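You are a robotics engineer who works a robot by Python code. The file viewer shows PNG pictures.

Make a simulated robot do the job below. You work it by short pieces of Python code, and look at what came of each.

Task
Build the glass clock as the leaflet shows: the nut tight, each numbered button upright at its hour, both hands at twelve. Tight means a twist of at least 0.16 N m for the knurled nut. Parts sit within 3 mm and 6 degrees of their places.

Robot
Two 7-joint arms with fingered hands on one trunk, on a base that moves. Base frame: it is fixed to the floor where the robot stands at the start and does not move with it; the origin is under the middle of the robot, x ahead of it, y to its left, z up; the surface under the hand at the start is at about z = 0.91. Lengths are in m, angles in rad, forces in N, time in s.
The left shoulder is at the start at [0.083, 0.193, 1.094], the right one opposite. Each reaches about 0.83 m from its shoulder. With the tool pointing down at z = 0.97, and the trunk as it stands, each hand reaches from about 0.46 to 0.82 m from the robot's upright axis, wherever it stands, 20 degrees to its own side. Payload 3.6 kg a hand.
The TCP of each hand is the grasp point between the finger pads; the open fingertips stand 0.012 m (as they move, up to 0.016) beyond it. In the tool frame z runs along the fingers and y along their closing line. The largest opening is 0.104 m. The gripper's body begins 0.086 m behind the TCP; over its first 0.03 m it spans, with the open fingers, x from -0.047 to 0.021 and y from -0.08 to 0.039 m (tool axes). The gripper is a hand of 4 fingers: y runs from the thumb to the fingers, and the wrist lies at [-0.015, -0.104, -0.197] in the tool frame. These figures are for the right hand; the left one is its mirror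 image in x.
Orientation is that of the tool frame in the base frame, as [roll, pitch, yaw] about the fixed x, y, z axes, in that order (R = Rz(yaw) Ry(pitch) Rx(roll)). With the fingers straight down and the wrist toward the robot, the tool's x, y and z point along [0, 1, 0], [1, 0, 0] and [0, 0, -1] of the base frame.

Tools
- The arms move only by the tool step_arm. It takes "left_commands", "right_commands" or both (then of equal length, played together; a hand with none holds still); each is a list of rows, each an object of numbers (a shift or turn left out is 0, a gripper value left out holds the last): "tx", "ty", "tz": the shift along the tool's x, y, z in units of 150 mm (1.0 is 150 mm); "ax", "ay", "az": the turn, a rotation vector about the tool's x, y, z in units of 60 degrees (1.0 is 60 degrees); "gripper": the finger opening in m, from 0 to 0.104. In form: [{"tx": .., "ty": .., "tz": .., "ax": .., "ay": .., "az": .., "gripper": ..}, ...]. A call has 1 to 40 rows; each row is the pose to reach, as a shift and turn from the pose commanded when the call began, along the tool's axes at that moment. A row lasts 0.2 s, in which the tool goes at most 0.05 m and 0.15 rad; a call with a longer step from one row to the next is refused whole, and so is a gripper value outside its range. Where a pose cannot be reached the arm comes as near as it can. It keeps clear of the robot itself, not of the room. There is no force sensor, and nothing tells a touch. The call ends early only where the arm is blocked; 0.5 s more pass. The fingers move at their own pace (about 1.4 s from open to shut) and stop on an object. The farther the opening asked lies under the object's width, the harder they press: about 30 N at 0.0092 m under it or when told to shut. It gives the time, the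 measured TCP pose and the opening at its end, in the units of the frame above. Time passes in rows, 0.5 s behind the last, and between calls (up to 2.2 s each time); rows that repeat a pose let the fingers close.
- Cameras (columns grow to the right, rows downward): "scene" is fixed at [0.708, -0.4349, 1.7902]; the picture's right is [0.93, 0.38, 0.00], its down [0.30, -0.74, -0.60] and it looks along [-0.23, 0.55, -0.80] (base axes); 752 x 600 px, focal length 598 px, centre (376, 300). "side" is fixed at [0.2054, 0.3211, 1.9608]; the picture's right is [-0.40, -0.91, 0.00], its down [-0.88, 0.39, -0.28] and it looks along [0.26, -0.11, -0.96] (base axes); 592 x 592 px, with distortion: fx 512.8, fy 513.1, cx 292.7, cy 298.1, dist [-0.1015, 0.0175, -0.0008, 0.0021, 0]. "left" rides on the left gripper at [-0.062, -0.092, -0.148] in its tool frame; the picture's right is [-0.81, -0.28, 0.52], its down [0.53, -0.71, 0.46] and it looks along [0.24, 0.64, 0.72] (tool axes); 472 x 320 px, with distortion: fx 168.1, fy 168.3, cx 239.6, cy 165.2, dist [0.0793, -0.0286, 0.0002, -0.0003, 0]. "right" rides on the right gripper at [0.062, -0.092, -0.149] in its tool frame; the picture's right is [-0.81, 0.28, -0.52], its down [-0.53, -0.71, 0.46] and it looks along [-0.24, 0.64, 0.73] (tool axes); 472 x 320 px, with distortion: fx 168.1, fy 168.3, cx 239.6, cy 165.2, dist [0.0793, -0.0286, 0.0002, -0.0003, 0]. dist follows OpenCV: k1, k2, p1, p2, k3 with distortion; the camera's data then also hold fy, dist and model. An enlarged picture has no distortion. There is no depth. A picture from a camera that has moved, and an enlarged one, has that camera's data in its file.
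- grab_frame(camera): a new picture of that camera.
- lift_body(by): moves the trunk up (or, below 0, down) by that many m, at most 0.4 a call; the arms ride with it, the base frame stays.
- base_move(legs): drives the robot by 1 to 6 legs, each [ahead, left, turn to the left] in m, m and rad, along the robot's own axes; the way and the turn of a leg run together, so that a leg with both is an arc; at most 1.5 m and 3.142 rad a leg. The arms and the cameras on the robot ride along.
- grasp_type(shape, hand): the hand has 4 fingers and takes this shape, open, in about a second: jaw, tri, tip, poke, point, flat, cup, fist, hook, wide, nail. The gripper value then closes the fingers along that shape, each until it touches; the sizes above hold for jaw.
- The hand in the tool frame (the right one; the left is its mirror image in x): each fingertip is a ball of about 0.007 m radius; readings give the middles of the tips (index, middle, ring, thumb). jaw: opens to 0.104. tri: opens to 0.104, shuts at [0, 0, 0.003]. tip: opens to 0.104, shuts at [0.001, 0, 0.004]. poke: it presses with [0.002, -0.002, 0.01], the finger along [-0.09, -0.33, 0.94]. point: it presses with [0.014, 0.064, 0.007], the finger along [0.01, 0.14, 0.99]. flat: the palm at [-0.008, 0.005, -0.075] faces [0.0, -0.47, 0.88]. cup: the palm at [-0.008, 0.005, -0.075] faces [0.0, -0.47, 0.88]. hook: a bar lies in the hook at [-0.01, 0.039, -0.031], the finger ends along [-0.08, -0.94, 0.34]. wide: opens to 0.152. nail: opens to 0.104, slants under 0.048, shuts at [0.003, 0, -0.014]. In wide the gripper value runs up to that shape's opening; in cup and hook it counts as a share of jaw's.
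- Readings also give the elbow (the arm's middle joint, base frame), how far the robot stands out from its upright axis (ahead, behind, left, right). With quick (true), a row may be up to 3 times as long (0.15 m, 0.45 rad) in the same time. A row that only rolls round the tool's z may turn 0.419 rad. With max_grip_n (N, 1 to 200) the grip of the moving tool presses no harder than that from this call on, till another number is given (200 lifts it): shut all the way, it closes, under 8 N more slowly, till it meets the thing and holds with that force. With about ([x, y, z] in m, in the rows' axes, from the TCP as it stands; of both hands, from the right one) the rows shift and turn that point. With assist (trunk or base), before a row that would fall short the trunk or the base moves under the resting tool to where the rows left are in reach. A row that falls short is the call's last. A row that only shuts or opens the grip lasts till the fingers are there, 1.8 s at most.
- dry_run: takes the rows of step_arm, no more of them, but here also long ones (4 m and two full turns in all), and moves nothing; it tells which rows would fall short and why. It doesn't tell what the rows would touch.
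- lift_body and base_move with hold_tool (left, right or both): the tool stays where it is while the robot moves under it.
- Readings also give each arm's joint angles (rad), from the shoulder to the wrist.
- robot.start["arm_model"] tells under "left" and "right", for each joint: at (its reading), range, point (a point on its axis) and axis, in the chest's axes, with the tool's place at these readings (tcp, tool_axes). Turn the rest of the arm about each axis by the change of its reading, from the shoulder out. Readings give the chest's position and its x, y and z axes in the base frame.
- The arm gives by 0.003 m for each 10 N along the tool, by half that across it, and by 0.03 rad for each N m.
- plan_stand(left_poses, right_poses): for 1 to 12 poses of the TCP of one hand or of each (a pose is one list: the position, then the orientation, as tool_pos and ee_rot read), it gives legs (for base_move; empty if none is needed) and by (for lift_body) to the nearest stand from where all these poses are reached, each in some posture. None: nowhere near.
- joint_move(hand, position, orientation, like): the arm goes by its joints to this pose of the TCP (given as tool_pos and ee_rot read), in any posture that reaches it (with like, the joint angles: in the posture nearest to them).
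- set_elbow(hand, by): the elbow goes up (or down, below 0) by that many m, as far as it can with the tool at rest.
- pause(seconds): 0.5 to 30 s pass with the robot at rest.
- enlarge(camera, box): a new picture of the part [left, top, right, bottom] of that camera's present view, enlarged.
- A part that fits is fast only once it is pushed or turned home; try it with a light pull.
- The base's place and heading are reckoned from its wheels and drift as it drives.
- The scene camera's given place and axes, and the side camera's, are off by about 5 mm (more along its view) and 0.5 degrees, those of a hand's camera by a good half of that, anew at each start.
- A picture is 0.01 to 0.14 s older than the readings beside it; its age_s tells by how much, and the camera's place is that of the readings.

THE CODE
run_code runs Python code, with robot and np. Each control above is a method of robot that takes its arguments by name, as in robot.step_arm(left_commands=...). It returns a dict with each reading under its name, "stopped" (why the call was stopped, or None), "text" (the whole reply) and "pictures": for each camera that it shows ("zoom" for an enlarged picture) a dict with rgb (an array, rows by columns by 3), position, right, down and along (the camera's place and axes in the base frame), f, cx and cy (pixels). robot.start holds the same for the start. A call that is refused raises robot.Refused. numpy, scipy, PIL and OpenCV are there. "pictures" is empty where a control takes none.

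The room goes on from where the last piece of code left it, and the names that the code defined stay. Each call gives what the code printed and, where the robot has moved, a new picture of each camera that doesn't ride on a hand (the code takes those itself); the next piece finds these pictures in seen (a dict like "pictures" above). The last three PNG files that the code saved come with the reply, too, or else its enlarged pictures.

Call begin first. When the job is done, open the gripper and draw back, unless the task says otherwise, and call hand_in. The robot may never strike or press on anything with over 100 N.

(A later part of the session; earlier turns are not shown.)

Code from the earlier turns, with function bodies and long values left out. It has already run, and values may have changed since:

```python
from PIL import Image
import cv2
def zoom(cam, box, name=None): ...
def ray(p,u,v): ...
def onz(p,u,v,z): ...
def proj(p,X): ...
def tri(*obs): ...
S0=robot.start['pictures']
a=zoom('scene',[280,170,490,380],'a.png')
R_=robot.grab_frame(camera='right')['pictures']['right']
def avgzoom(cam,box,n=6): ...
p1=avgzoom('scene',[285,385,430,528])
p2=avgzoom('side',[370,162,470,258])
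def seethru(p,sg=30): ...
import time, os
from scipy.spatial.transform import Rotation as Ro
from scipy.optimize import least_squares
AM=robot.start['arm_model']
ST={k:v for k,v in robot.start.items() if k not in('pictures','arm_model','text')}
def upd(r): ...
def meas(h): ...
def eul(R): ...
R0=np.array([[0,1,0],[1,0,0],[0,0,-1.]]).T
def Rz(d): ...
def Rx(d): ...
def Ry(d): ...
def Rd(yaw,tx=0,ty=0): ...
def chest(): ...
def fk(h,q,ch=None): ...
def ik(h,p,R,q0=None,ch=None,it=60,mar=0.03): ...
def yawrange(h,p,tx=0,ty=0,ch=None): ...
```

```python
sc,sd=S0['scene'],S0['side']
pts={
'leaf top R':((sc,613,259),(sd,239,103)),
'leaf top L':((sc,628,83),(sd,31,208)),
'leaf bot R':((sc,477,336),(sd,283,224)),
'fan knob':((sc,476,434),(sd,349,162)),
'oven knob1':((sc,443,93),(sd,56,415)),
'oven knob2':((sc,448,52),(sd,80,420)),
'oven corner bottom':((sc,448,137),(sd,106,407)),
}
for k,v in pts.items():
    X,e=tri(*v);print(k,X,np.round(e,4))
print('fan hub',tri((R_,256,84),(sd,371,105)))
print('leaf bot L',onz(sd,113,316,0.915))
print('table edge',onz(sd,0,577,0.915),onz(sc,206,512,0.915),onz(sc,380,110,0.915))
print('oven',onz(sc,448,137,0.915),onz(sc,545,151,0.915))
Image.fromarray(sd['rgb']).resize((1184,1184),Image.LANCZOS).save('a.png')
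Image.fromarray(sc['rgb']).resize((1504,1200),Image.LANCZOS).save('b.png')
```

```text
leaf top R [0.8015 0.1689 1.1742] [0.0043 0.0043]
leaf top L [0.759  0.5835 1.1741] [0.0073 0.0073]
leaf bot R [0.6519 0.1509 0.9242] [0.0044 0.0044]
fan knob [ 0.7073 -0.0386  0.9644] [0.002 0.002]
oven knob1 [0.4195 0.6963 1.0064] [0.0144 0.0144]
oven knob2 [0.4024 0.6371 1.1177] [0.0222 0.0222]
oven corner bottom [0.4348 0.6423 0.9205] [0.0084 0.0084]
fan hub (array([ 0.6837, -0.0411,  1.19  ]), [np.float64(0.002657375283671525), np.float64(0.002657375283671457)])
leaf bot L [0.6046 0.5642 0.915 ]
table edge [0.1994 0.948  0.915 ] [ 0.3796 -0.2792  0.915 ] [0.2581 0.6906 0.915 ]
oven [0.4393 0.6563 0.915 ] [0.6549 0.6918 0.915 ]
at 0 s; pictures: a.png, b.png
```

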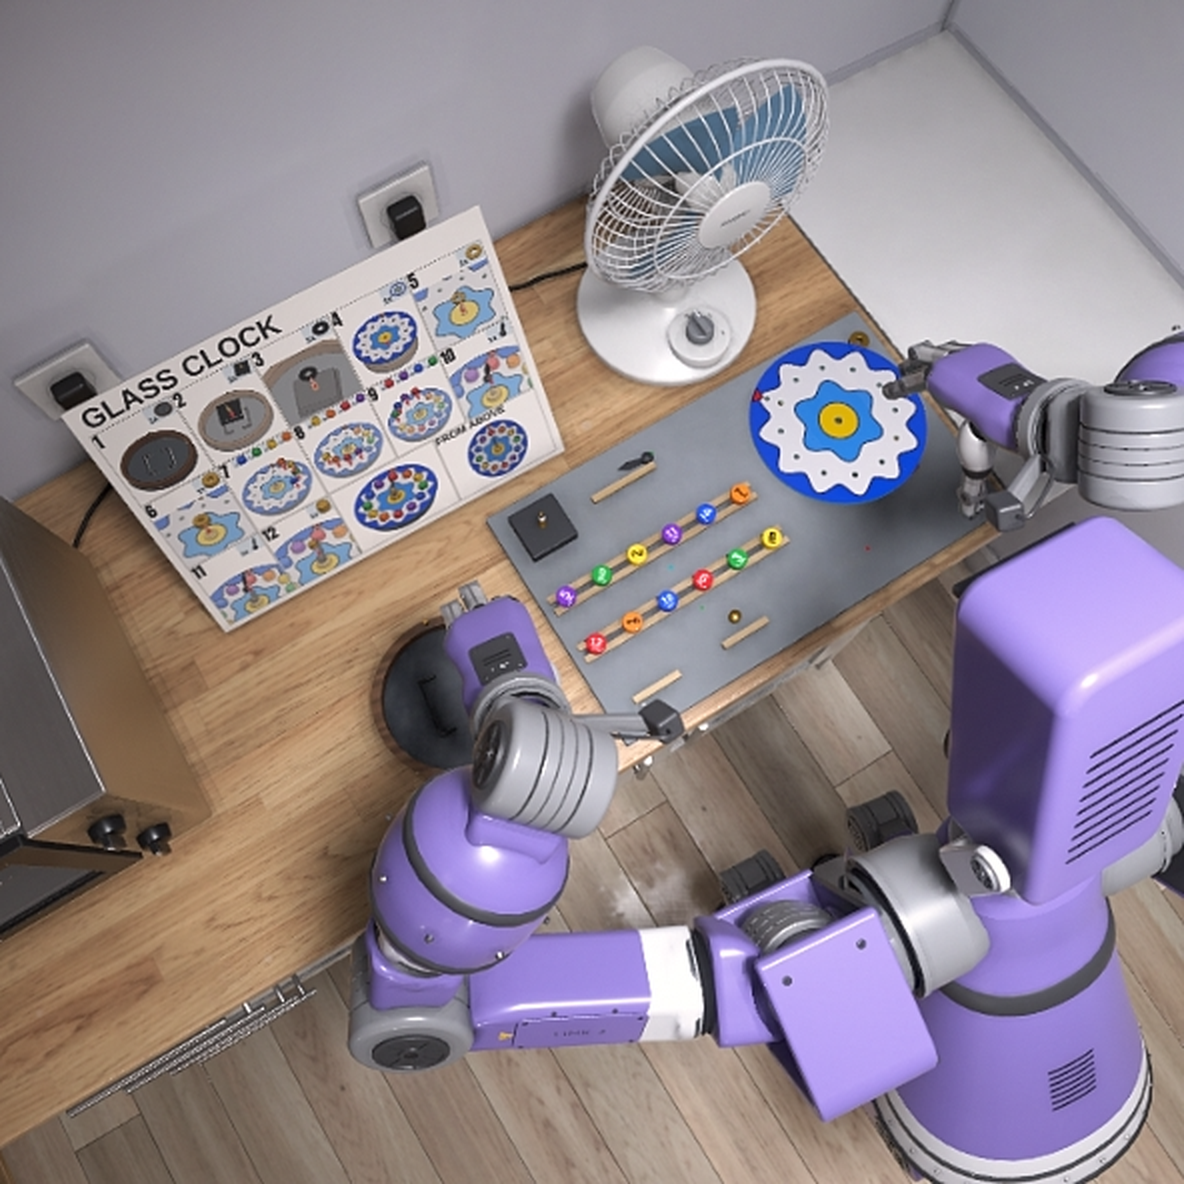

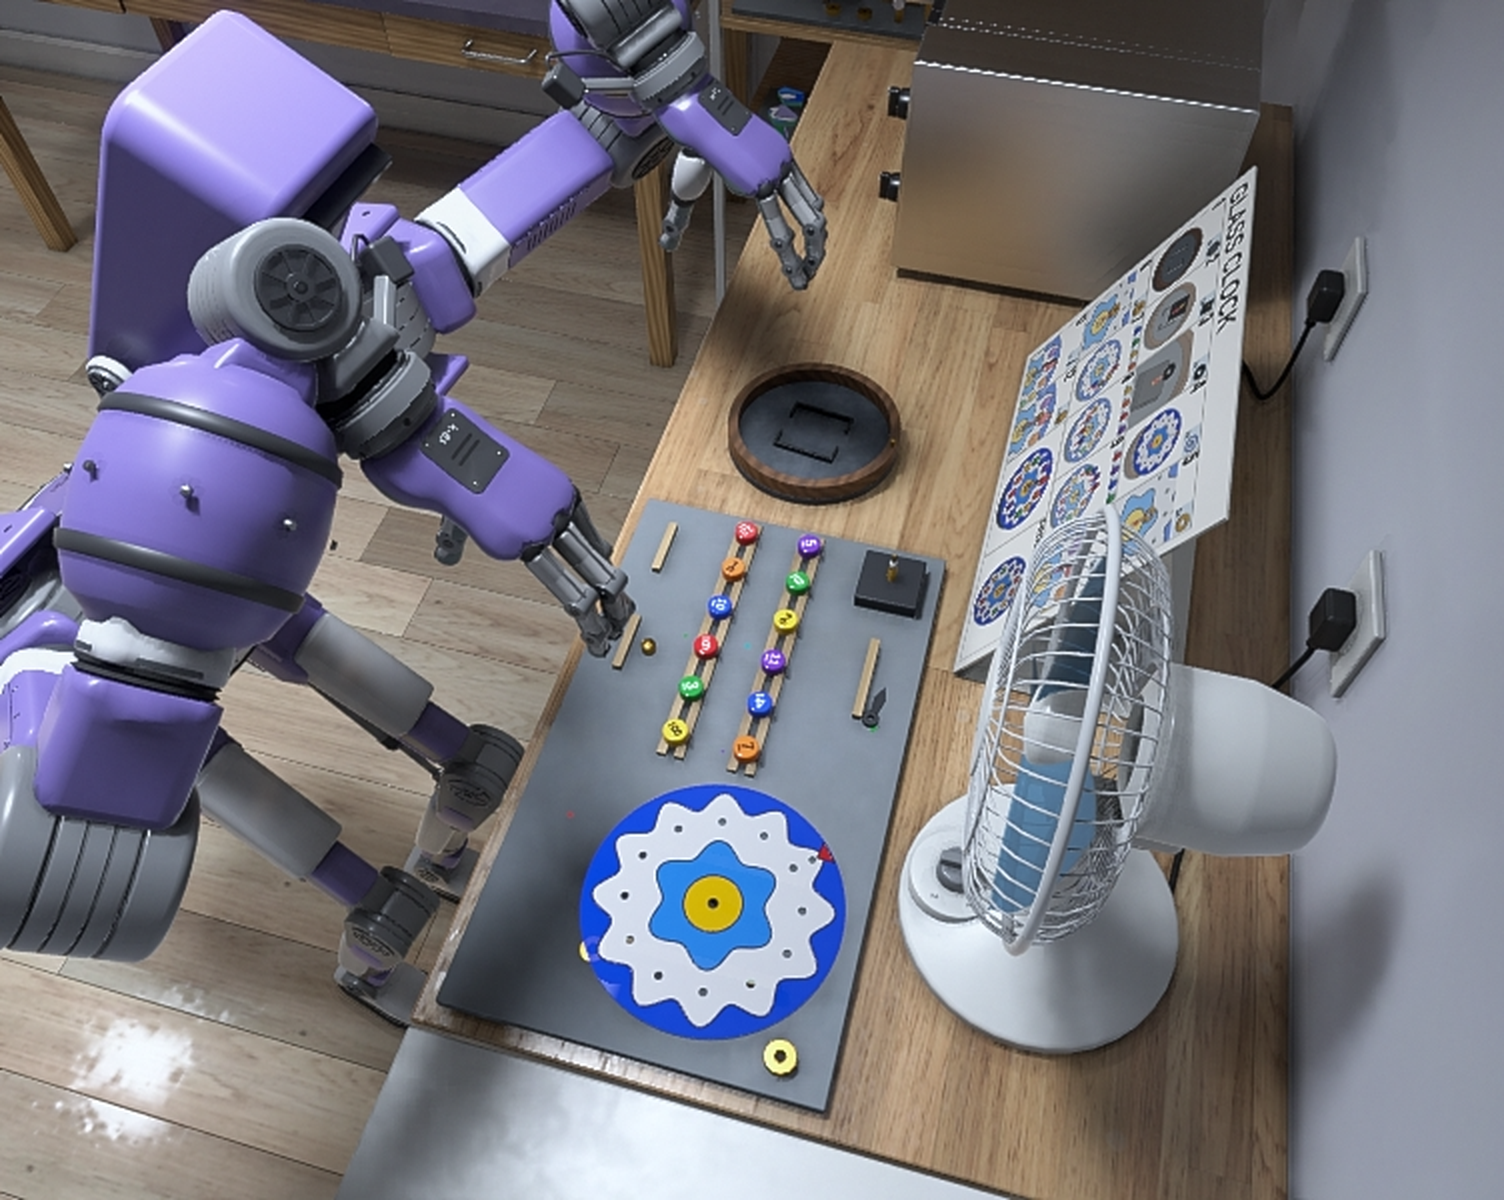

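```python
CMD={h:meas(h) for h in('left','right')}
def rv(R): return Ro.from_matrix(R).as_rotvec()
def interp(p0,R0_,wps,v,w):
    out=[]
    for wp in wps:
        p1,R1=np.array(wp[0],float),wp[1]
        r=rv(R0_.T@R1);n=max(1,int(np.ceil(max(np.linalg.norm(p1-p0)/v,np.linalg.norm(r)/w)-1e-9)))
        for i in range(1,n+1): out.append((p0+(p1-p0)*i/n,R0_@Ro.from_rotvec(r*i/n).as_matrix()))
        p0,R0_=p1,R1
    return out
def torows(h,poses,grip=None):
    p0,R0_=CMD[h];rows=[]
    for i,(p,R) in enumerate(poses):
        t=R0_.T@(p-p0)/0.15;a=rv(R0_.T@R)/(np.pi/3)
        d=dict(tx=float(t[0]),ty=float(t[1]),tz=float(t[2]),ax=float(a[0]),ay=float(a[1]),az=float(a[2]))
        if grip is not None: d['gripper']=float(grip[i] if np.ndim(grip) else grip)
        rows.append(d)
    return rows
class Halt(Exception): pass
def err(h):
    p,R=meas(h);return (p-CMD[h][0])*1000,np.degrees(rv(R@CMD[h][1].T))
def rep(h):
    e,a=err(h);print(h,'at',meas(h)[0],'err mm',e.round(1),'deg',a.round(2),'w',ST[h+'_grip_width'],'q',np.round(ST[h+'_joint angles'],2),'chest z',ST['chest position'][2])
LAST={}
def play(P,grip=None,**kw):
    n=len(next(iter(P.values())))
    for s in range(0,n,40):
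        args={}
        for h in P:
            g=grip.get(h) if isinstance(grip,dict) else grip
            if g is not None and np.ndim(g): g=g[s:s+40]
            args[h+'_commands']=torows(h,P[h][s:s+40],g)
        r=upd(robot.step_arm(**args,**kw));LAST['r']=r
        bad=r['stopped'] is not None
        for h in P:
            CMD[h]=P[h][s:s+40][-1]
        if bad or any(np.linalg.norm(err(h)[0])>15 for h in P):
            print(r['text'])
            for h in P: CMD[h]=meas(h)
            raise Halt(str(r['stopped']))
    return r
def go(h,p=None,R=None,grip=None,v=0.035,w=0.12,wps=None,hold=0,**kw):
    if wps is None: wps=[(CMD[h][0] if p is None else p,CMD[h][1] if R is None else R)]
    P=interp(*CMD[h],wps,v,w);P+= [P[-1]]*hold
    return play({h:P},grip,**kw)
def rel(h,d,**kw): return go(h,CMD[h][0]+np.array(d,float),**kw)
def dry(h,wps,**kw):
    P=interp(*CMD[h],wps,0.08,0.3)[:40]
    return robot.dry_run(**{h+'_commands':torows(h,P)},**kw)['text']
def gs(h,shape): return upd(robot.grasp_type(shape=shape,hand=h))
print(dry('left',[((.42,.33,1.10),Rd(0))]))
r=go('left',(.42,.33,1.10),Rd(0));print(r['text']);print(r['pictures'].keys());rep('left')
r=go('right',(.45,-.10,1.12),Rd(0));rep('right');rep('left')
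```

```text
every row is in reach
left fingertips at the last pose, as now bent (base frame): [[0.478, 0.325, 1.097], [0.479, 0.342, 1.096], [0.48, 0.359, 1.1], [0.361, 0.331, 1.098]]
t: 1.1
left_tool_pos: [0.4193, 0.3302, 1.0997]
left_ee_rot: [-3.14, 0.0, 1.57]
left_grip_width: 0.1036
left_shape: jaw
left_fingertips: [[-0.0058, 0.0583, 0.0032], [0.0111, 0.0588, 0.0037], [0.0278, 0.0599, -0.0005], [-0.0001, -0.059, 0.0018]]
left_joint angles: [2.258, 1.426, -0.901, 2.114, 1.578, -1.728, 0.663]
left_elbow: [0.1493, 0.4985, 1.1146]
right_tool_pos: [0.4133, -0.0763, 1.2034]
right_ee_rot: [-3.141, 0.003, 1.572]
right_grip_width: 0.1035
right_shape: jaw
right_fingertips: [[0.0057, 0.0582, 0.0027], [-0.0108, 0.059, 0.0039], [-0.0277, 0.0593, -0.0003], [-0.0001, -0.0584, 0.0015]]
right_joint angles: [2.7, 0.557, -1.079, 1.897, -1.504, 2.016, -1.806]
right_elbow: [0.3139, -0.3359, 1.2482]
left joints allow a turn about the tool's z of: [1.745, -0.524]
trunk travel left (down, up): [-0.325, 0.211]
robot x, y, heading: [0.0004, -0.0013, 0.002]
stands out: [0.495, 0.28, 0.567, 0.407]
chest position: [0.0668, -0.0003, 1.1009]
chest axes: [[0.8368, 0.0, -0.5474], [0.0, 1.0, -0.0001], [0.5474, 0.0, 0.8368]]
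dict_keys([])
left at [0.4193 0.3302 1.0997] err mm [-0.7  0.2 -0.3] deg [ 0.    0.09 -0.05] w 0.1036 q [ 2.26  1.43 -0.9   2.11  1.58 -1.73  0.66] chest z 1.1009
right at [ 0.4505 -0.099   1.1205] err mm [0.5 1.  0.5] deg [-0.17  0.03  0.07] w 0.1037 q [ 2.56  0.72 -1.21  2.07 -1.63  1.83 -1.83] chest z 1.1019
left at [0.4192 0.33   1.1   ] err mm [-0.8  0.   0. ] deg [-0.   -0.03 -0.05] w 0.1036 q [ 2.26  1.43 -0.9   2.12  1.58 -1.72  0.66] chest z 1.1019
at 2 s; pictures: scene, side
```

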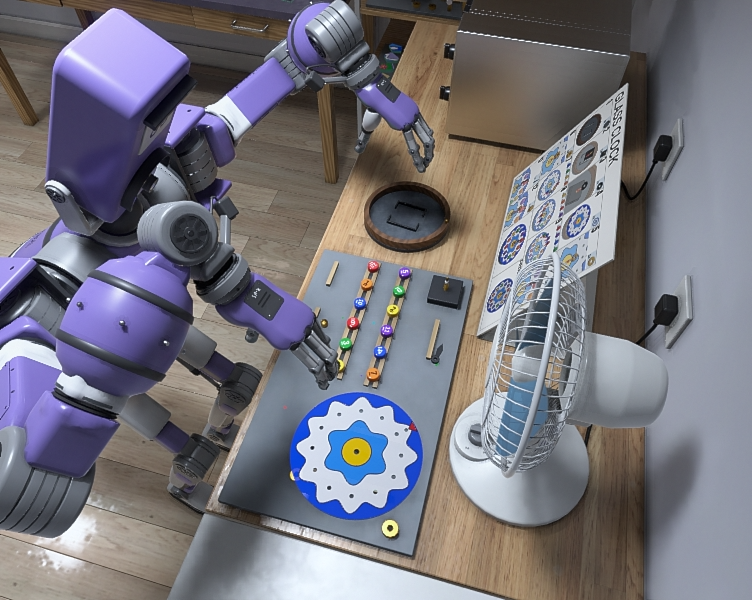

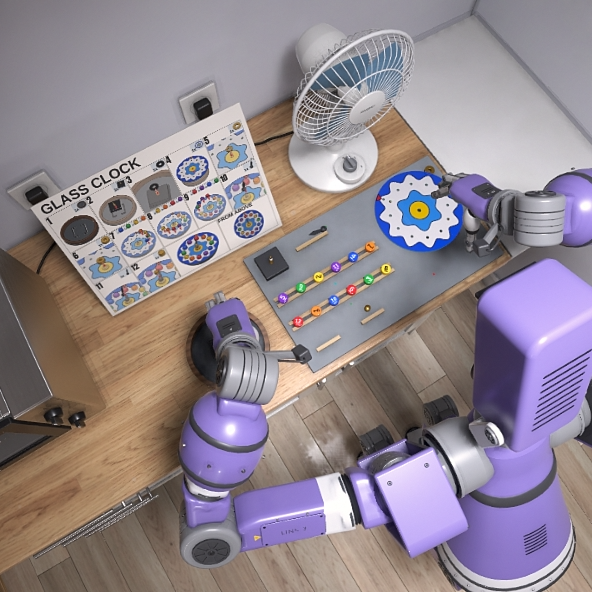

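```python
FULL={'scene':S0['scene'],'side':S0['side']}
HE={}
for h in('left','right'):
    f=robot.grab_frame(camera=h)['pictures'][h];FULL[h]=f
    p,R=meas(h);Rc=np.array([f['right'],f['down'],f['along']]).T
    HE[h]=(R.T@(f['position']-p),R.T@Rc);print(h,HE[h])
CAL={c:np.zeros(6) for c in FULL}
def camR(p): return np.array([p['right'],p['down'],p['along']]).T
def fix(p,cam=None,x=None):
    cam=cam or p['cam'];x=CAL[cam] if x is None else x
    raw=p.get('raw') or (np.array(p['position']),camR(p))
    U,_,Vt=np.linalg.svd(raw[1]);Rr=U@Vt
    Rn=Rr@Ro.from_rotvec(x[3:6]).as_matrix()
    q=dict(p);q.update(cam=cam,raw=raw,position=raw[0]+Rr@x[:3],right=Rn[:,0],down=Rn[:,1],along=Rn[:,2]);return q
def nowcam(cam,pose=None):
    f={k:v for k,v in FULL[cam].items() if k!='raw'}
    if cam in HE:
        p,R=pose or meas(cam);Rc=R@HE[cam][1];f.update(position=p+R@HE[cam][0],right=Rc[:,0],down=Rc[:,1],along=Rc[:,2])
    return fix(f,cam)
def look(cam,X,size=0.1,name=None,must=True):
    f=nowcam(cam);X=np.array(X,float);Hh,Ww=f['rgb'].shape[:2]
    z=(X-f['position'])@f['along']
    if z<0.03: return None
    rr=np.linalg.norm(np.cross(X-f['position'],f['along']))/z
    u,v=proj(f,X)[0]
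    if not must and (rr>1.5 or not(5<u<Ww-5 and 5<v<Hh-5)): return None
    hh=max(size/z*f['f']*np.sqrt(1+rr*rr)/2,Hh/12.);hh=min(hh,Hh/2);hw=hh*Ww/Hh
    u=np.clip(u,hw,Ww-hw);v=np.clip(v,hh,Hh-hh)
    p=fix(zoom(cam,[round(u-hw),round(v-hh),round(u+hw),round(v+hh)],name),cam)
    if cam in HE: p['tool']=meas(cam)
    return p
GRID=[(x,y,0.93) for x in(.40,.50,.60) for y in(-.19,-.08,.02,.12,.22,.33,.44)]
SH=[]
def sweep(cam,pid,maxd=0.5,size=0.13):
    n=0
    for X in GRID:
        if cam in HE and np.linalg.norm(nowcam(cam)['position']-X)>maxd: continue
        p=look(cam,X,size,must=False)
        if p is not None: p['pid']=pid;SH.append(p);n+=1
    return n
t0=time.time()
print(sweep('left','L0'),sweep('right','R0'),time.time()-t0)
go('right',(.40,-.28,1.15),Rd(10));rep('right');print(sweep('right','R1'))
print(sweep('scene','scene'),time.time()-t0)
go('left',(.36,.47,1.13),Rd(-20));rep('left');print(sweep('left','L1'))
print(sweep('side','side'),time.time()-t0)
```

```text
left (array([-0.0613, -0.0923, -0.1482]), array([[-0.8103,  0.5326,  0.2444],
       [-0.2743, -0.7132,  0.645 ],
       [ 0.5178,  0.4556,  0.724 ]]))
right (array([ 0.0604, -0.0922, -0.1492]), array([[-0.812 , -0.5308, -0.2427],
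       [ 0.2738, -0.7137,  0.6447],
       [-0.5154,  0.457 ,  0.7248]]))
14 14 22.33215022087097
right at [ 0.3987 -0.2796  1.1517] err mm [-1.3  0.4  1.7] deg [ 0.27 -0.22 -0.02] w 0.1037 q [ 2.52  1.29 -0.99  2.07 -1.4   1.81 -2.48] chest z 1.1015
7
21 56.127158880233765
left at [0.3607 0.4708 1.1302] err mm [0.7 0.8 0.2] deg [-0.09 -0.25 -0.1 ] w 0.1036 q [ 2.23  1.66 -0.81  1.68  1.86 -1.78 -0.19] chest z 1.1015
8
21 91.03767991065979
at 5 s; pictures: scene, side, 125_zoom.png, 126_zoom.png, 127_zoom.png
```

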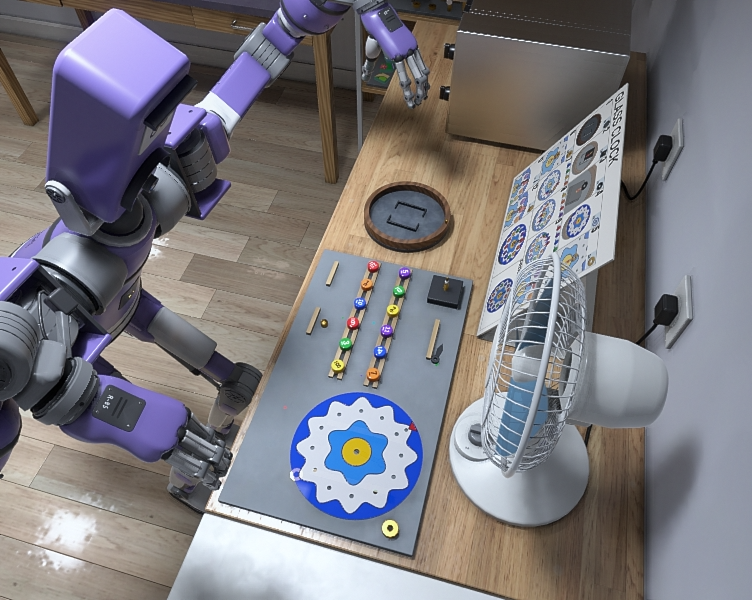

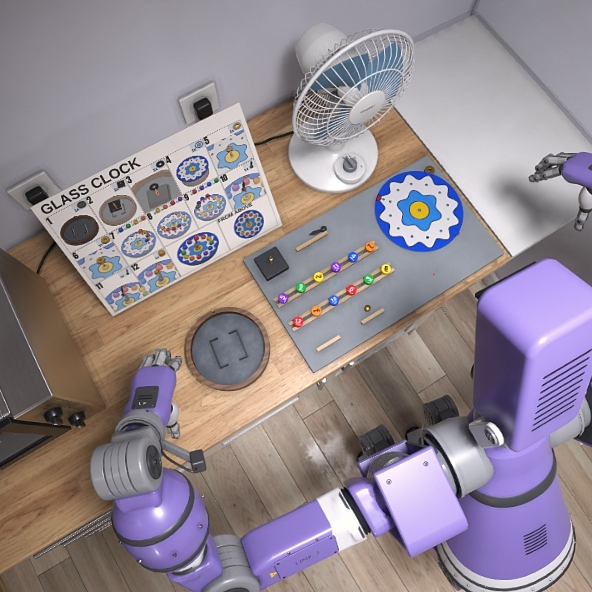

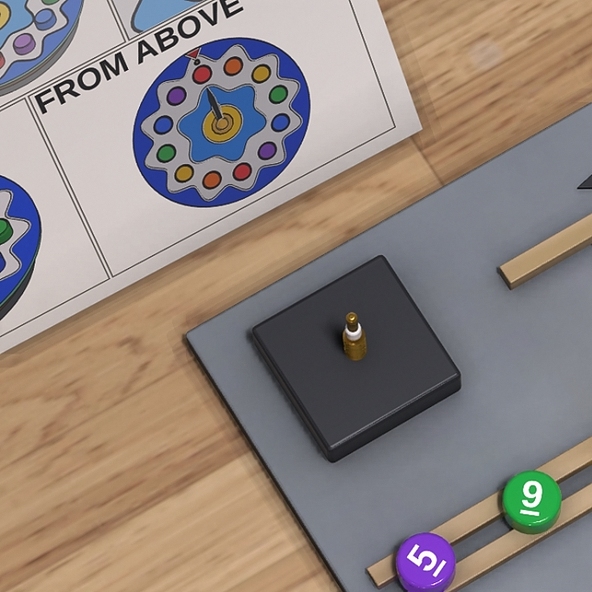

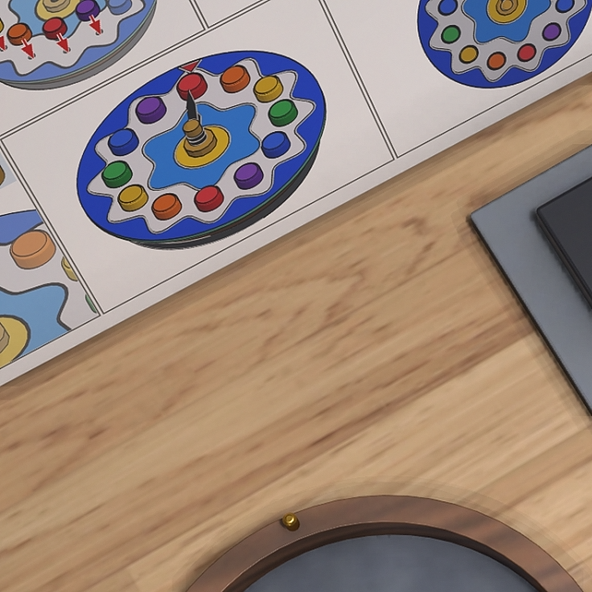

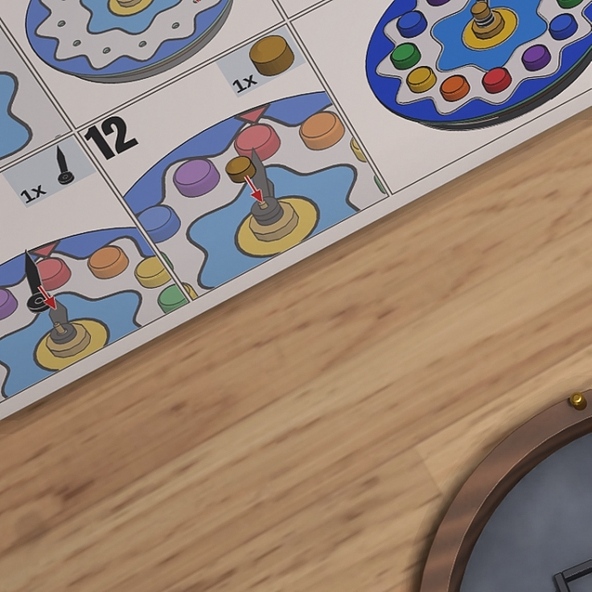

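```python
def tiny(): Image.fromarray(np.zeros((8,8,3),np.uint8)).save('t.png')
for i,(p,R) in enumerate([((.48,.30,1.04),Rd(-70)),((.47,.12,1.04),Rd(-35,15)),((.48,.20,1.04),Rd(35))]):
    print(dry('left',[(p,R)]).split('\n')[0])
    go('left',p,R);rep('left');print(sweep('left','L%d'%(i+2),0.40,0.11))
go('left',(.40,.40,1.08),Rd(-10));rep('left')
tiny()
```

```text
every row is in reach
left at [0.48   0.3005 1.0394] err mm [ 0.   0.5 -0.6] deg [-0.27  0.15 -0.06] w 0.1036 q [ 2.05  1.22 -0.98  1.63  2.02 -1.59 -0.7 ] chest z 1.1058
8
every row is in reach
left at [0.4697 0.1218 1.0406] err mm [-0.3  1.8  0.6] deg [0.09 0.13 0.23] w 0.1036 q [ 2.27  0.79 -1.18  1.92  1.62 -1.66  0.55] chest z 1.1053
13
every row is in reach
left at [0.4801 0.2009 1.0402] err mm [0.1 0.9 0.2] deg [-0.18 -0.24 -0.04] w 0.1036 q [ 2.54  0.9  -1.51  2.15  1.34 -1.9   1.74] chest z 1.1041
11
left at [0.4001 0.401  1.079 ] err mm [ 0.1  1.  -1. ] deg [-0.15 -0.18 -0.13] w 0.1036 q [ 2.54  1.66 -1.28  2.    1.71 -1.56  0.21] chest z 1.1041
at 13 s; pictures: scene, side, t.png
```

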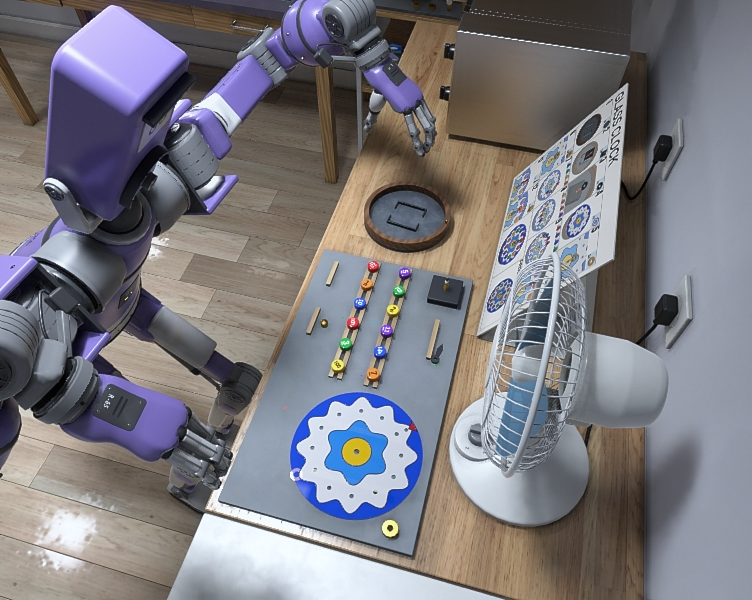

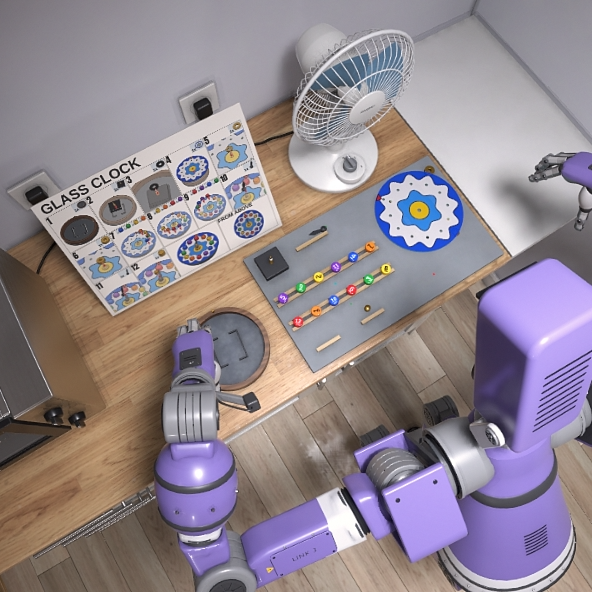

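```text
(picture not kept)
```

```python
for i,(p,R) in enumerate([((.47,-.17,1.04),Rd(15,15)),((.48,-.02,1.04),Rd(65)),((.48,-.03,1.04),Rd(-35))]):
    print(dry('right',[(p,R)]).split('\n')[0])
    go('right',p,R);rep('right');print(sweep('right','R%d'%(i+2),0.40,0.11))
go('right',(.43,-.25,1.08),Rd(10));rep('right')
tiny()
```

```text
every row is in reach
right at [ 0.4712 -0.1688  1.0408] err mm [1.2 1.2 0.8] deg [ 0.2  -0.08  0.02] w 0.1037 q [ 2.34  0.91 -1.24  1.96 -1.55  1.7  -2.35] chest z 1.1019
10
every row is in reach
right at [ 0.4809 -0.0181  1.0409] err mm [0.9 1.9 0.9] deg [ 0.11 -0.11 -0.01] w 0.1037 q [ 2.18  0.65 -1.12  1.88 -1.48  1.36 -3.01] chest z 1.1023
10
every row is in reach
right at [ 0.479  -0.0296  1.0403] err mm [-1.   0.4  0.3] deg [0.26 0.07 0.  ] w 0.1037 q [ 2.66  0.34 -1.63  1.9  -1.63  1.86 -1.07] chest z 1.1019
10
right at [ 0.4313 -0.249   1.0813] err mm [1.3 1.  1.3] deg [ 0.2  -0.47 -0.08] w 0.1037 q [ 2.6   1.32 -1.36  2.22 -1.53  1.53 -2.39] chest z 1.1043
at 22 s; pictures: scene, side, t.png
```

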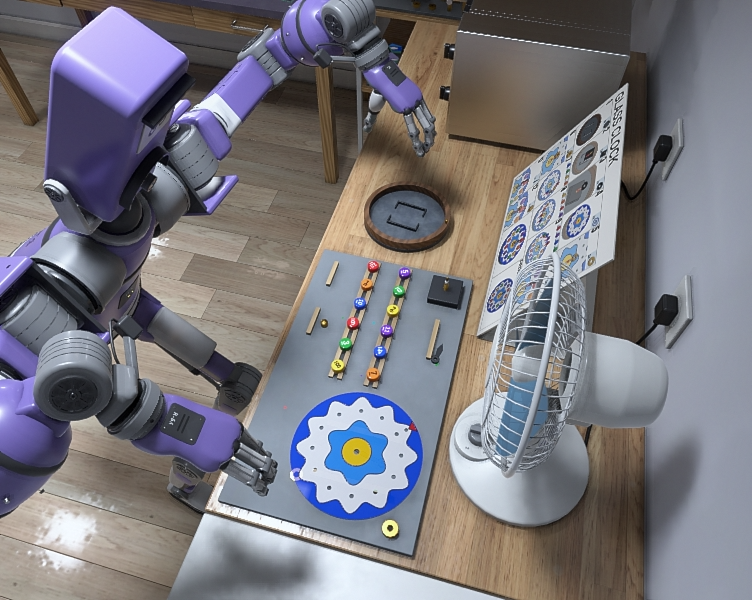

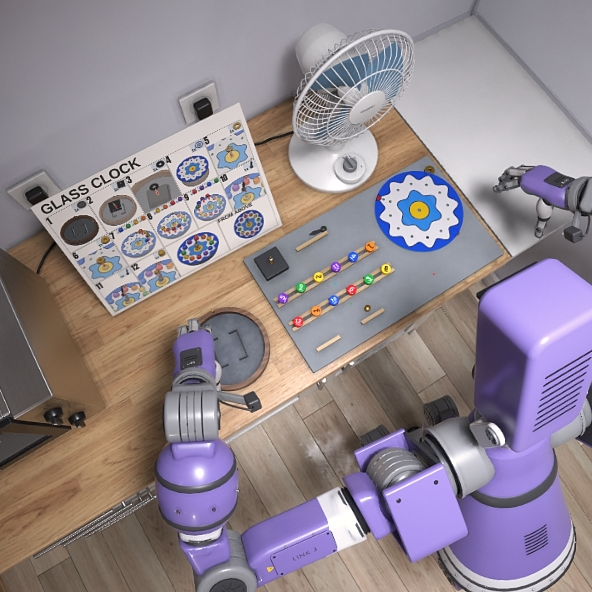

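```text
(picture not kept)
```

```python
def ortho(ps,C,half,res=0.00025,ex=(0,-1,0),ey=(-1,0,0),ret=False):
    # picture: right=-y, down=-x (ahead is up)
    if isinstance(ps,dict): ps=[ps]
    hx,hy=(half,half) if np.isscalar(half) else half
    nx,ny=int(round(hx/res)),int(round(hy/res));gx,gy=np.meshgrid(np.arange(-nx,nx+1)*res,np.arange(-ny,ny+1)*res)
    X=np.array(C,float)+gx[...,None]*np.array(ex)+gy[...,None]*np.array(ey)
    out=np.zeros(gx.shape+(3,),np.uint8);best=np.full(gx.shape,1.0)
    for p in ps:
        Hh,Ww=p['rgb'].shape[:2]
        uv=proj(p,X.reshape(-1,3)).reshape(gx.shape+(2,)).astype(np.float32)
        s=np.maximum(np.abs(uv[...,0]-Ww/2)/(Ww/2-2),np.abs(uv[...,1]-Hh/2)/(Hh/2-2))
        m=s<best
        if not m.any(): continue
        im=cv2.remap(p['rgb'],uv[...,0]+OFF,uv[...,1]+OFF,cv2.INTER_CUBIC);out[m]=im[m];best[m]=s[m]
    return (out,best<1) if ret else out
OFF=0.0
def inview(p,X,m=0):
    u,v=proj(p,X)[0];Hh,Ww=p['rgb'].shape[:2]
    return max(abs(u-Ww/2)/(Ww/2),abs(v-Hh/2)/(Hh/2))
def group():
    G={}
    for p in SH: G.setdefault(p['pid'],[]).append(fix(p))
    return G
G=group()
im1=ortho(G['scene'],(.51,.13,.942),(.40,.19),0.0005);im2=ortho(G['side'],(.51,.13,.942),(.40,.19),0.0005)
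Image.fromarray(np.vstack([im1,im2])).save('a.png')
Image.fromarray(np.vstack([ortho(G[k],(.51,.13,.942),(.40,.19),0.001) for k in('L3','R2','R4')])).save('b.png')
```

```text
at 22 s; pictures: a.png, b.png
```

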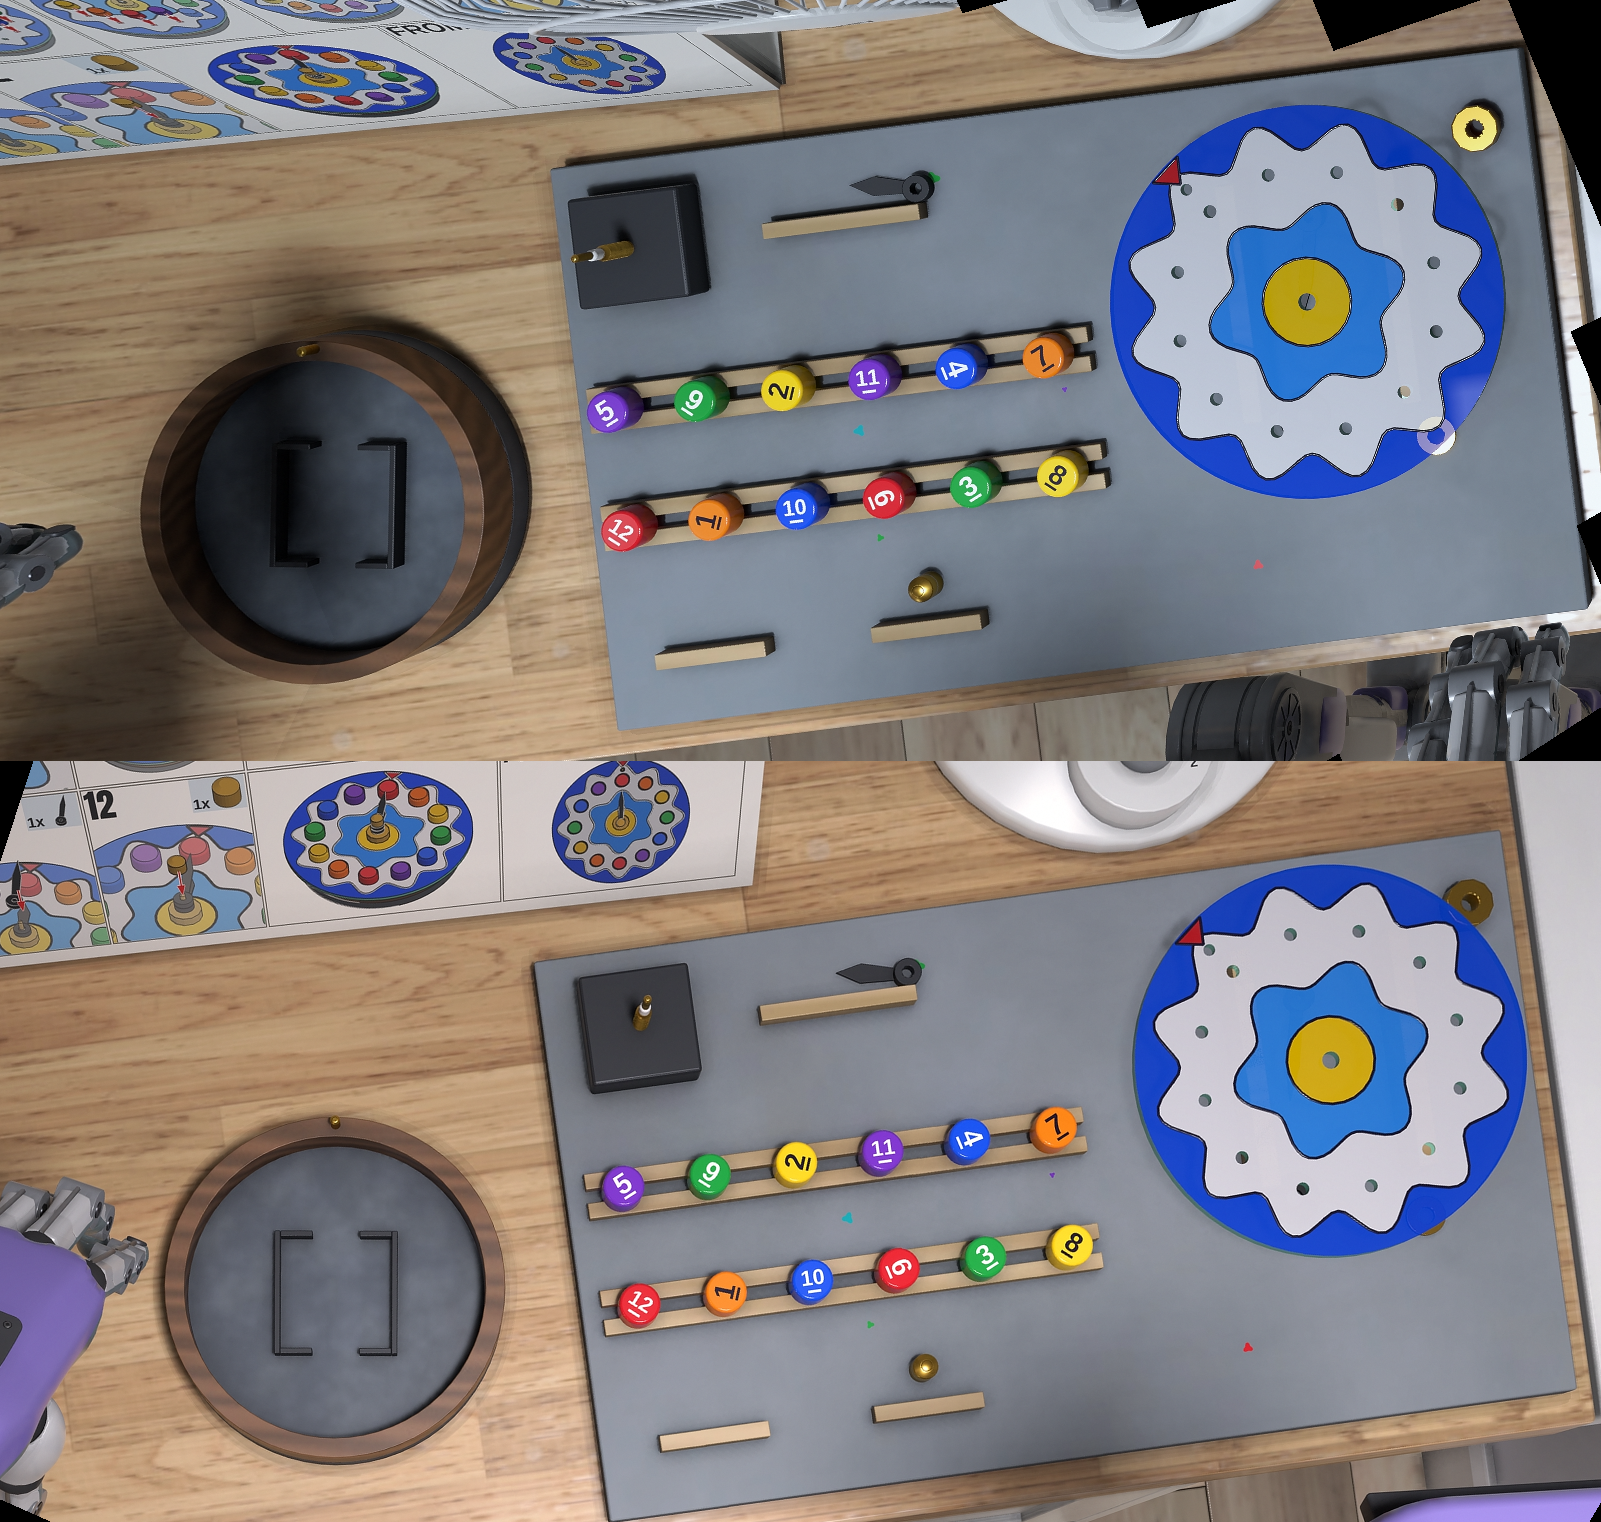

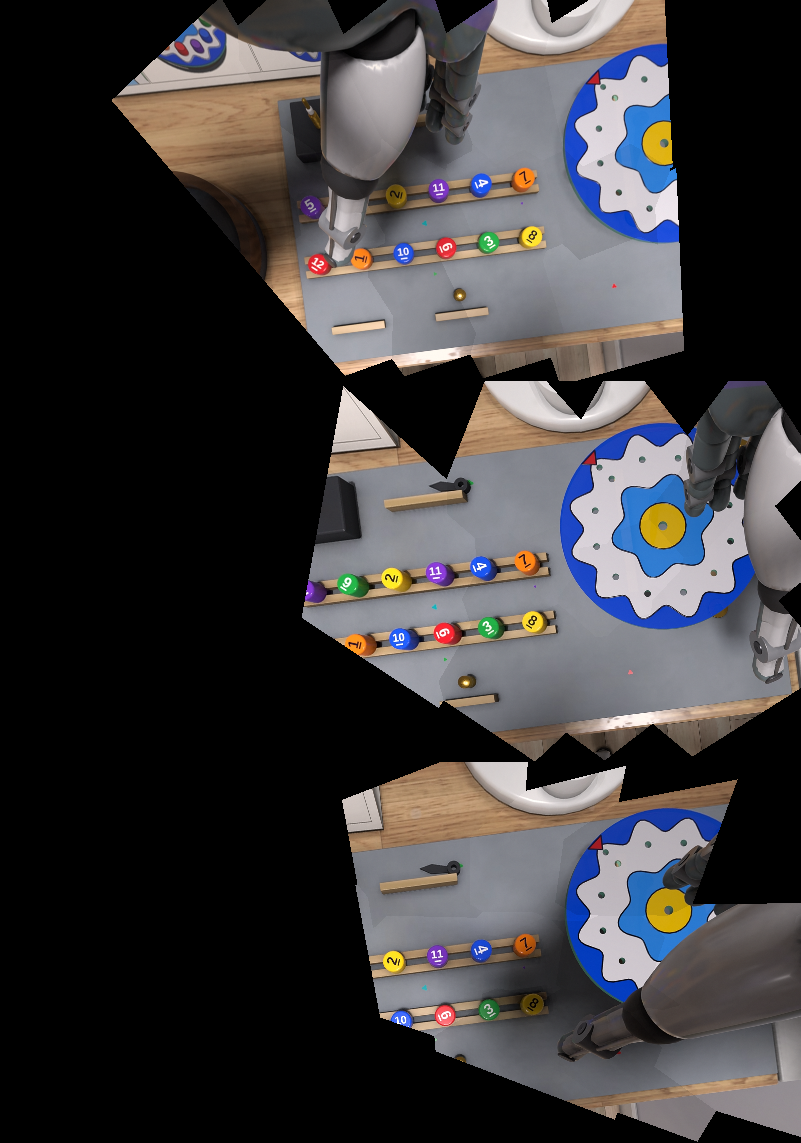

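```python
def mp(c,r,z):
    X=np.array([.70-(r-761)*.0005,.53-c*.0005,.942]);o=G['side'][0]['position'];return o+(X-o)*(z-o[2])/(X[2]-o[2])
LM={}
for n,(c_,r_) in {5:(623,1187),9:(709,1175),2:(795,1162),11:(882,1151),4:(968,1139),7:(1054,1127),12:(639,1305),1:(725,1293),10:(812,1281),6:(898,1269),3:(985,1257),8:(1072,1245)}.items(): LM['b%d'%n]=[mp(c_,r_,.941),.0075]
for i,(c_,r_) in enumerate([(847,1218),(870,1324),(1248,1347),(1052,1175)]): LM['s%d'%i]=[mp(c_,r_,.925),.005]
for i,(c_,r_) in enumerate([(1350,966),(1424,1032),(1403,1127),(1310,1154),(1238,1085),(1259,990),(1191,934),(1283,895),(1367,892),(1164,1022),(1165,1110),(1214,1180),(1297,1229),(1385,1225),(1457,1182),(1500,1098),(1497,1012)]): LM['d%d'%i]=[mp(c_,r_,.950),.008]
LM['dc']=[mp(1331,1060,.95),.025]
for i,(c_,r_) in enumerate([(405,1086),(497,1403),(817,847),(520,1380),(395,985),(100,1043),(225,1110),(480,1010),(300,1010),(760,915),(150,1130),(520,1450)]): LM['w%d'%i]=[mp(c_,r_,.918),.014]
def feat(im):
    g=im.astype(np.float32);return cv2.GaussianBlur(g,(0,0),1.0)-cv2.GaussianBlur(g,(0,0),8)
def subpk(S):
    _,mx,_,(x,y)=cv2.minMaxLoc(S)
    if not(0<x<S.shape[1]-1 and 0<y<S.shape[0]-1): return x,y,0
    P=S[y-1:y+2,x-1:x+2].astype(float);g=np.array([P[1,2]-P[1,0],P[2,1]-P[0,1]])/2
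    Hs=np.array([[P[1,2]+P[1,0]-2*P[1,1],(P[2,2]+P[0,0]-P[0,2]-P[2,0])/4],[0,P[2,1]+P[0,1]-2*P[1,1]]]);Hs[1,0]=Hs[0,1]
    d=np.clip(-np.linalg.solve(Hs,g),-1,1);return x+d[0],y+d[1],mx
def best(ps,X): return min(ps,key=lambda p:inview(p,X) if (X-p['position'])@p['along']>0 else 9)
def match(srch,res=0.00025,thr=0.8):
    G=group();O=[]
    for n,(X,hf) in LM.items():
        pr=best(G['side'],X);T=feat(ortho(pr,X,hf+.004,res))[16:-16,16:-16]
        O.append((n,pr,*proj(pr,X)[0],1))
        for pid,ps in G.items():
            if pid=='side':continue
            p=best(ps,X)
            if inview(p,X)>.95: continue
            I=feat(ortho(p,X,hf+srch,res));S=cv2.matchTemplate(I,T,cv2.TM_CCOEFF_NORMED);x,y,m=subpk(S)
            if m<thr: continue
            Y=X+np.array([-(y-(S.shape[0]-1)/2)*res,-(x-(S.shape[1]-1)/2)*res,0])
            O.append((n,p,*proj(p,Y)[0],m))
    return O
def ba(O,pp=(0.0002,0.0006)):
    from collections import Counter
    cnt=Counter(o[0] for o in O);O=[o for o in O if cnt[o[0]]>=3]
    names=sorted({o[0] for o in O});cams=list(CAL);pids=sorted({o[1]['pid'] for o in O if o[1]['cam'] in HE})
    li=np.array([names.index(o[0]) for o in O]);ci=np.array([cams.index(o[1]['cam']) for o in O]);pi=np.array([pids.index(o[1]['pid']) if o[1]['pid'] in pids else len(pids) for o in O])
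    P0=np.array([o[1]['raw'][0] for o in O]);Rr=Ro.from_matrix(np.array([o[1]['raw'][1] for o in O]))
    dc=np.array([[(o[2]-o[1]['cx'])/o[1]['f'],(o[3]-o[1]['cy'])/o[1]['f'],1] for o in O]);dc/=np.linalg.norm(dc,axis=1)[:,None]
    def f(x,full=False):
        C=x[:24].reshape(4,6);Q=np.vstack([x[24:24+6*len(pids)].reshape(-1,6),np.zeros(6)]);X=x[24+6*len(pids):].reshape(-1,3)
        cc=C[ci]+Q[pi];o=P0+Rr.apply(cc[:,:3]);d=(Rr*Ro.from_rotvec(cc[:,3:])).apply(dc)
        e=np.cross(X[li]-o,d)
        if full: return e,C,Q,X
        return np.r_[e.ravel()/0.00015,(C/([.006]*3+[.012]*3)).ravel()*.5,(Q[:-1]/([pp[0]]*3+[pp[1]]*3)).ravel()]
    x0=np.r_[np.concatenate([CAL[c] for c in cams]),np.zeros(6*len(pids)),np.concatenate([LM[n][0] for n in names])]
    s=least_squares(f,x0,loss='soft_l1',x_scale=0.001,max_nfev=40)
    e,C,Q,X=f(s.x,True);en=np.linalg.norm(e,axis=1)*1000
    for i,c in enumerate(cams): CAL[c]=C[i];print(c,C[i,:3]*1000,np.degrees(C[i,3:]),'n',(ci==i).sum(),'med',np.median(en[ci==i]).round(3),np.percentile(en[ci==i],90).round(3))
    for i,n in enumerate(names): LM[n][0]=X[i]
    print('pose corr',np.abs(Q[:-1,:3]).max()*1000,np.degrees(np.abs(Q[:-1,3:]).max()))
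    return O,en
O=match(0.02,0.00025);print(len(O));O,en=ba(O)
O=match(0.005);print(len(O));O,en=ba(O)
O,en=ba([o for o,e in zip(O,en) if e<0.6])
for n in LM: print(n,LM[n][0],sum(o[0]==n for o in O))
```

```text
308
scene [ 2.0341 -3.3307 -7.013 ] [-0.3187 -0.2077 -0.3884] n 42 med 0.046 0.1
side [-5.8483 -2.07   -9.8775] [ 0.0199 -0.0476  0.2034] n 44 med 0.073 0.141
left [-0.6885  0.351  -5.8058] [-0.0724  0.0923 -0.128 ] n 95 med 0.053 0.127
right [-0.4281 -2.6669  4.738 ] [ 0.1171 -0.152  -0.1871] n 124 med 0.061 0.115
pose corr 1.2652940437621916 0.09773236981739278
310
scene [ 2.4189 -3.2566 -7.5795] [-0.3019 -0.2287 -0.425 ] n 42 med 0.043 0.093
side [ -5.3588  -2.1654 -10.5426] [ 0.0129 -0.0784  0.1733] n 44 med 0.062 0.108
left [-0.7703  0.2485 -6.1341] [-0.1031  0.0738 -0.1445] n 97 med 0.051 0.111
right [-0.2124 -2.697   4.5388] [ 0.1488 -0.1649 -0.2053] n 125 med 0.056 0.115
pose corr 1.1943862277878496 0.06080200135360476
scene [ 2.4189 -3.2566 -7.5795] [-0.3019 -0.2287 -0.425 ] n 42 med 0.043 0.093
side [ -5.3588  -2.1654 -10.5426] [ 0.0129 -0.0784  0.1733] n 44 med 0.062 0.108
left [-0.7703  0.2485 -6.1341] [-0.1031  0.0738 -0.1445] n 97 med 0.051 0.111
right [-0.2124 -2.697   4.5388] [ 0.1488 -0.1649 -0.2053] n 125 med 0.056 0.115
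pose corr 1.1943862254986282 0.06080200010660632
b5 [0.492  0.2239 0.9426] 8
b9 [0.4979 0.1805 0.9428] 9
b2 [0.5042 0.1371 0.9429] 11
b11 [0.5096 0.0932 0.9429] 11
b4 [0.5158 0.0499 0.9429] 11
b7 [0.5217 0.0065 0.943 ] 9
b12 [0.4324 0.216  0.9429] 7
b1 [0.4383 0.1727 0.943 ] 8
b10 [0.4441 0.1287 0.943 ] 10
b6 [0.45   0.0852 0.943 ] 12
b3 [0.4561 0.0415 0.9431] 12
b8 [ 0.4621 -0.0023  0.9431] 9
s0 [0.4803 0.1074 0.9259] 12
s1 [0.4259 0.0957 0.9261] 10
s2 [ 0.4134 -0.0978  0.9264] 6
s3 [0.5023 0.0023 0.926 ] 10
d0 [ 0.5997 -0.1396  0.9501] 5
d1 [ 0.5664 -0.1767  0.9501] 4
d2 [ 0.5189 -0.1661  0.9502] 5
d3 [ 0.5053 -0.1195  0.9504] 6
d4 [ 0.5399 -0.0836  0.9501] 8
d5 [ 0.5877 -0.0943  0.95  ] 8
d6 [ 0.616  -0.0603  0.95  ] 9
d7 [ 0.6353 -0.1062  0.9502] 7
d8 [ 0.637  -0.1483  0.9501] 6
d9 [ 0.5717 -0.0465  0.95  ] 8
d10 [ 0.5275 -0.0468  0.9501] 7
d11 [ 0.4922 -0.0713  0.9502] 7
d12 [ 0.4677 -0.1127  0.9503] 7
d13 [ 0.4697 -0.1569  0.9503] 5
d14 [ 0.4912 -0.1931  0.9503] 3
d15 [ 0.5334 -0.2147  0.9502] 3
d16 [ 0.5763 -0.2133  0.9501] 3
dc [ 0.5525 -0.1301  0.9501] 4
w0 [0.5529 0.3338 0.9134] 4
w1 [0.3882 0.2874 0.9139] 4
w2 [0.6763 0.1199 0.9137] 5
w3 [0.4001 0.2748 0.9138] 5
w4 [0.6057 0.3394 0.9131] 6
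w5 [0.5758 0.4926 0.9131] 3
w6 [0.533  0.4198 0.918 ] 0
w7 [0.5924 0.2951 0.9133] 7
w8 [0.5929 0.3886 0.913 ] 5
w9 [0.6328 0.146  0.918 ] 0
w10 [0.5305 0.4667 0.9131] 3
w11 [0.3637 0.2748 0.9139] 6
at 22 s; pictures: none, as the robot has not moved
```

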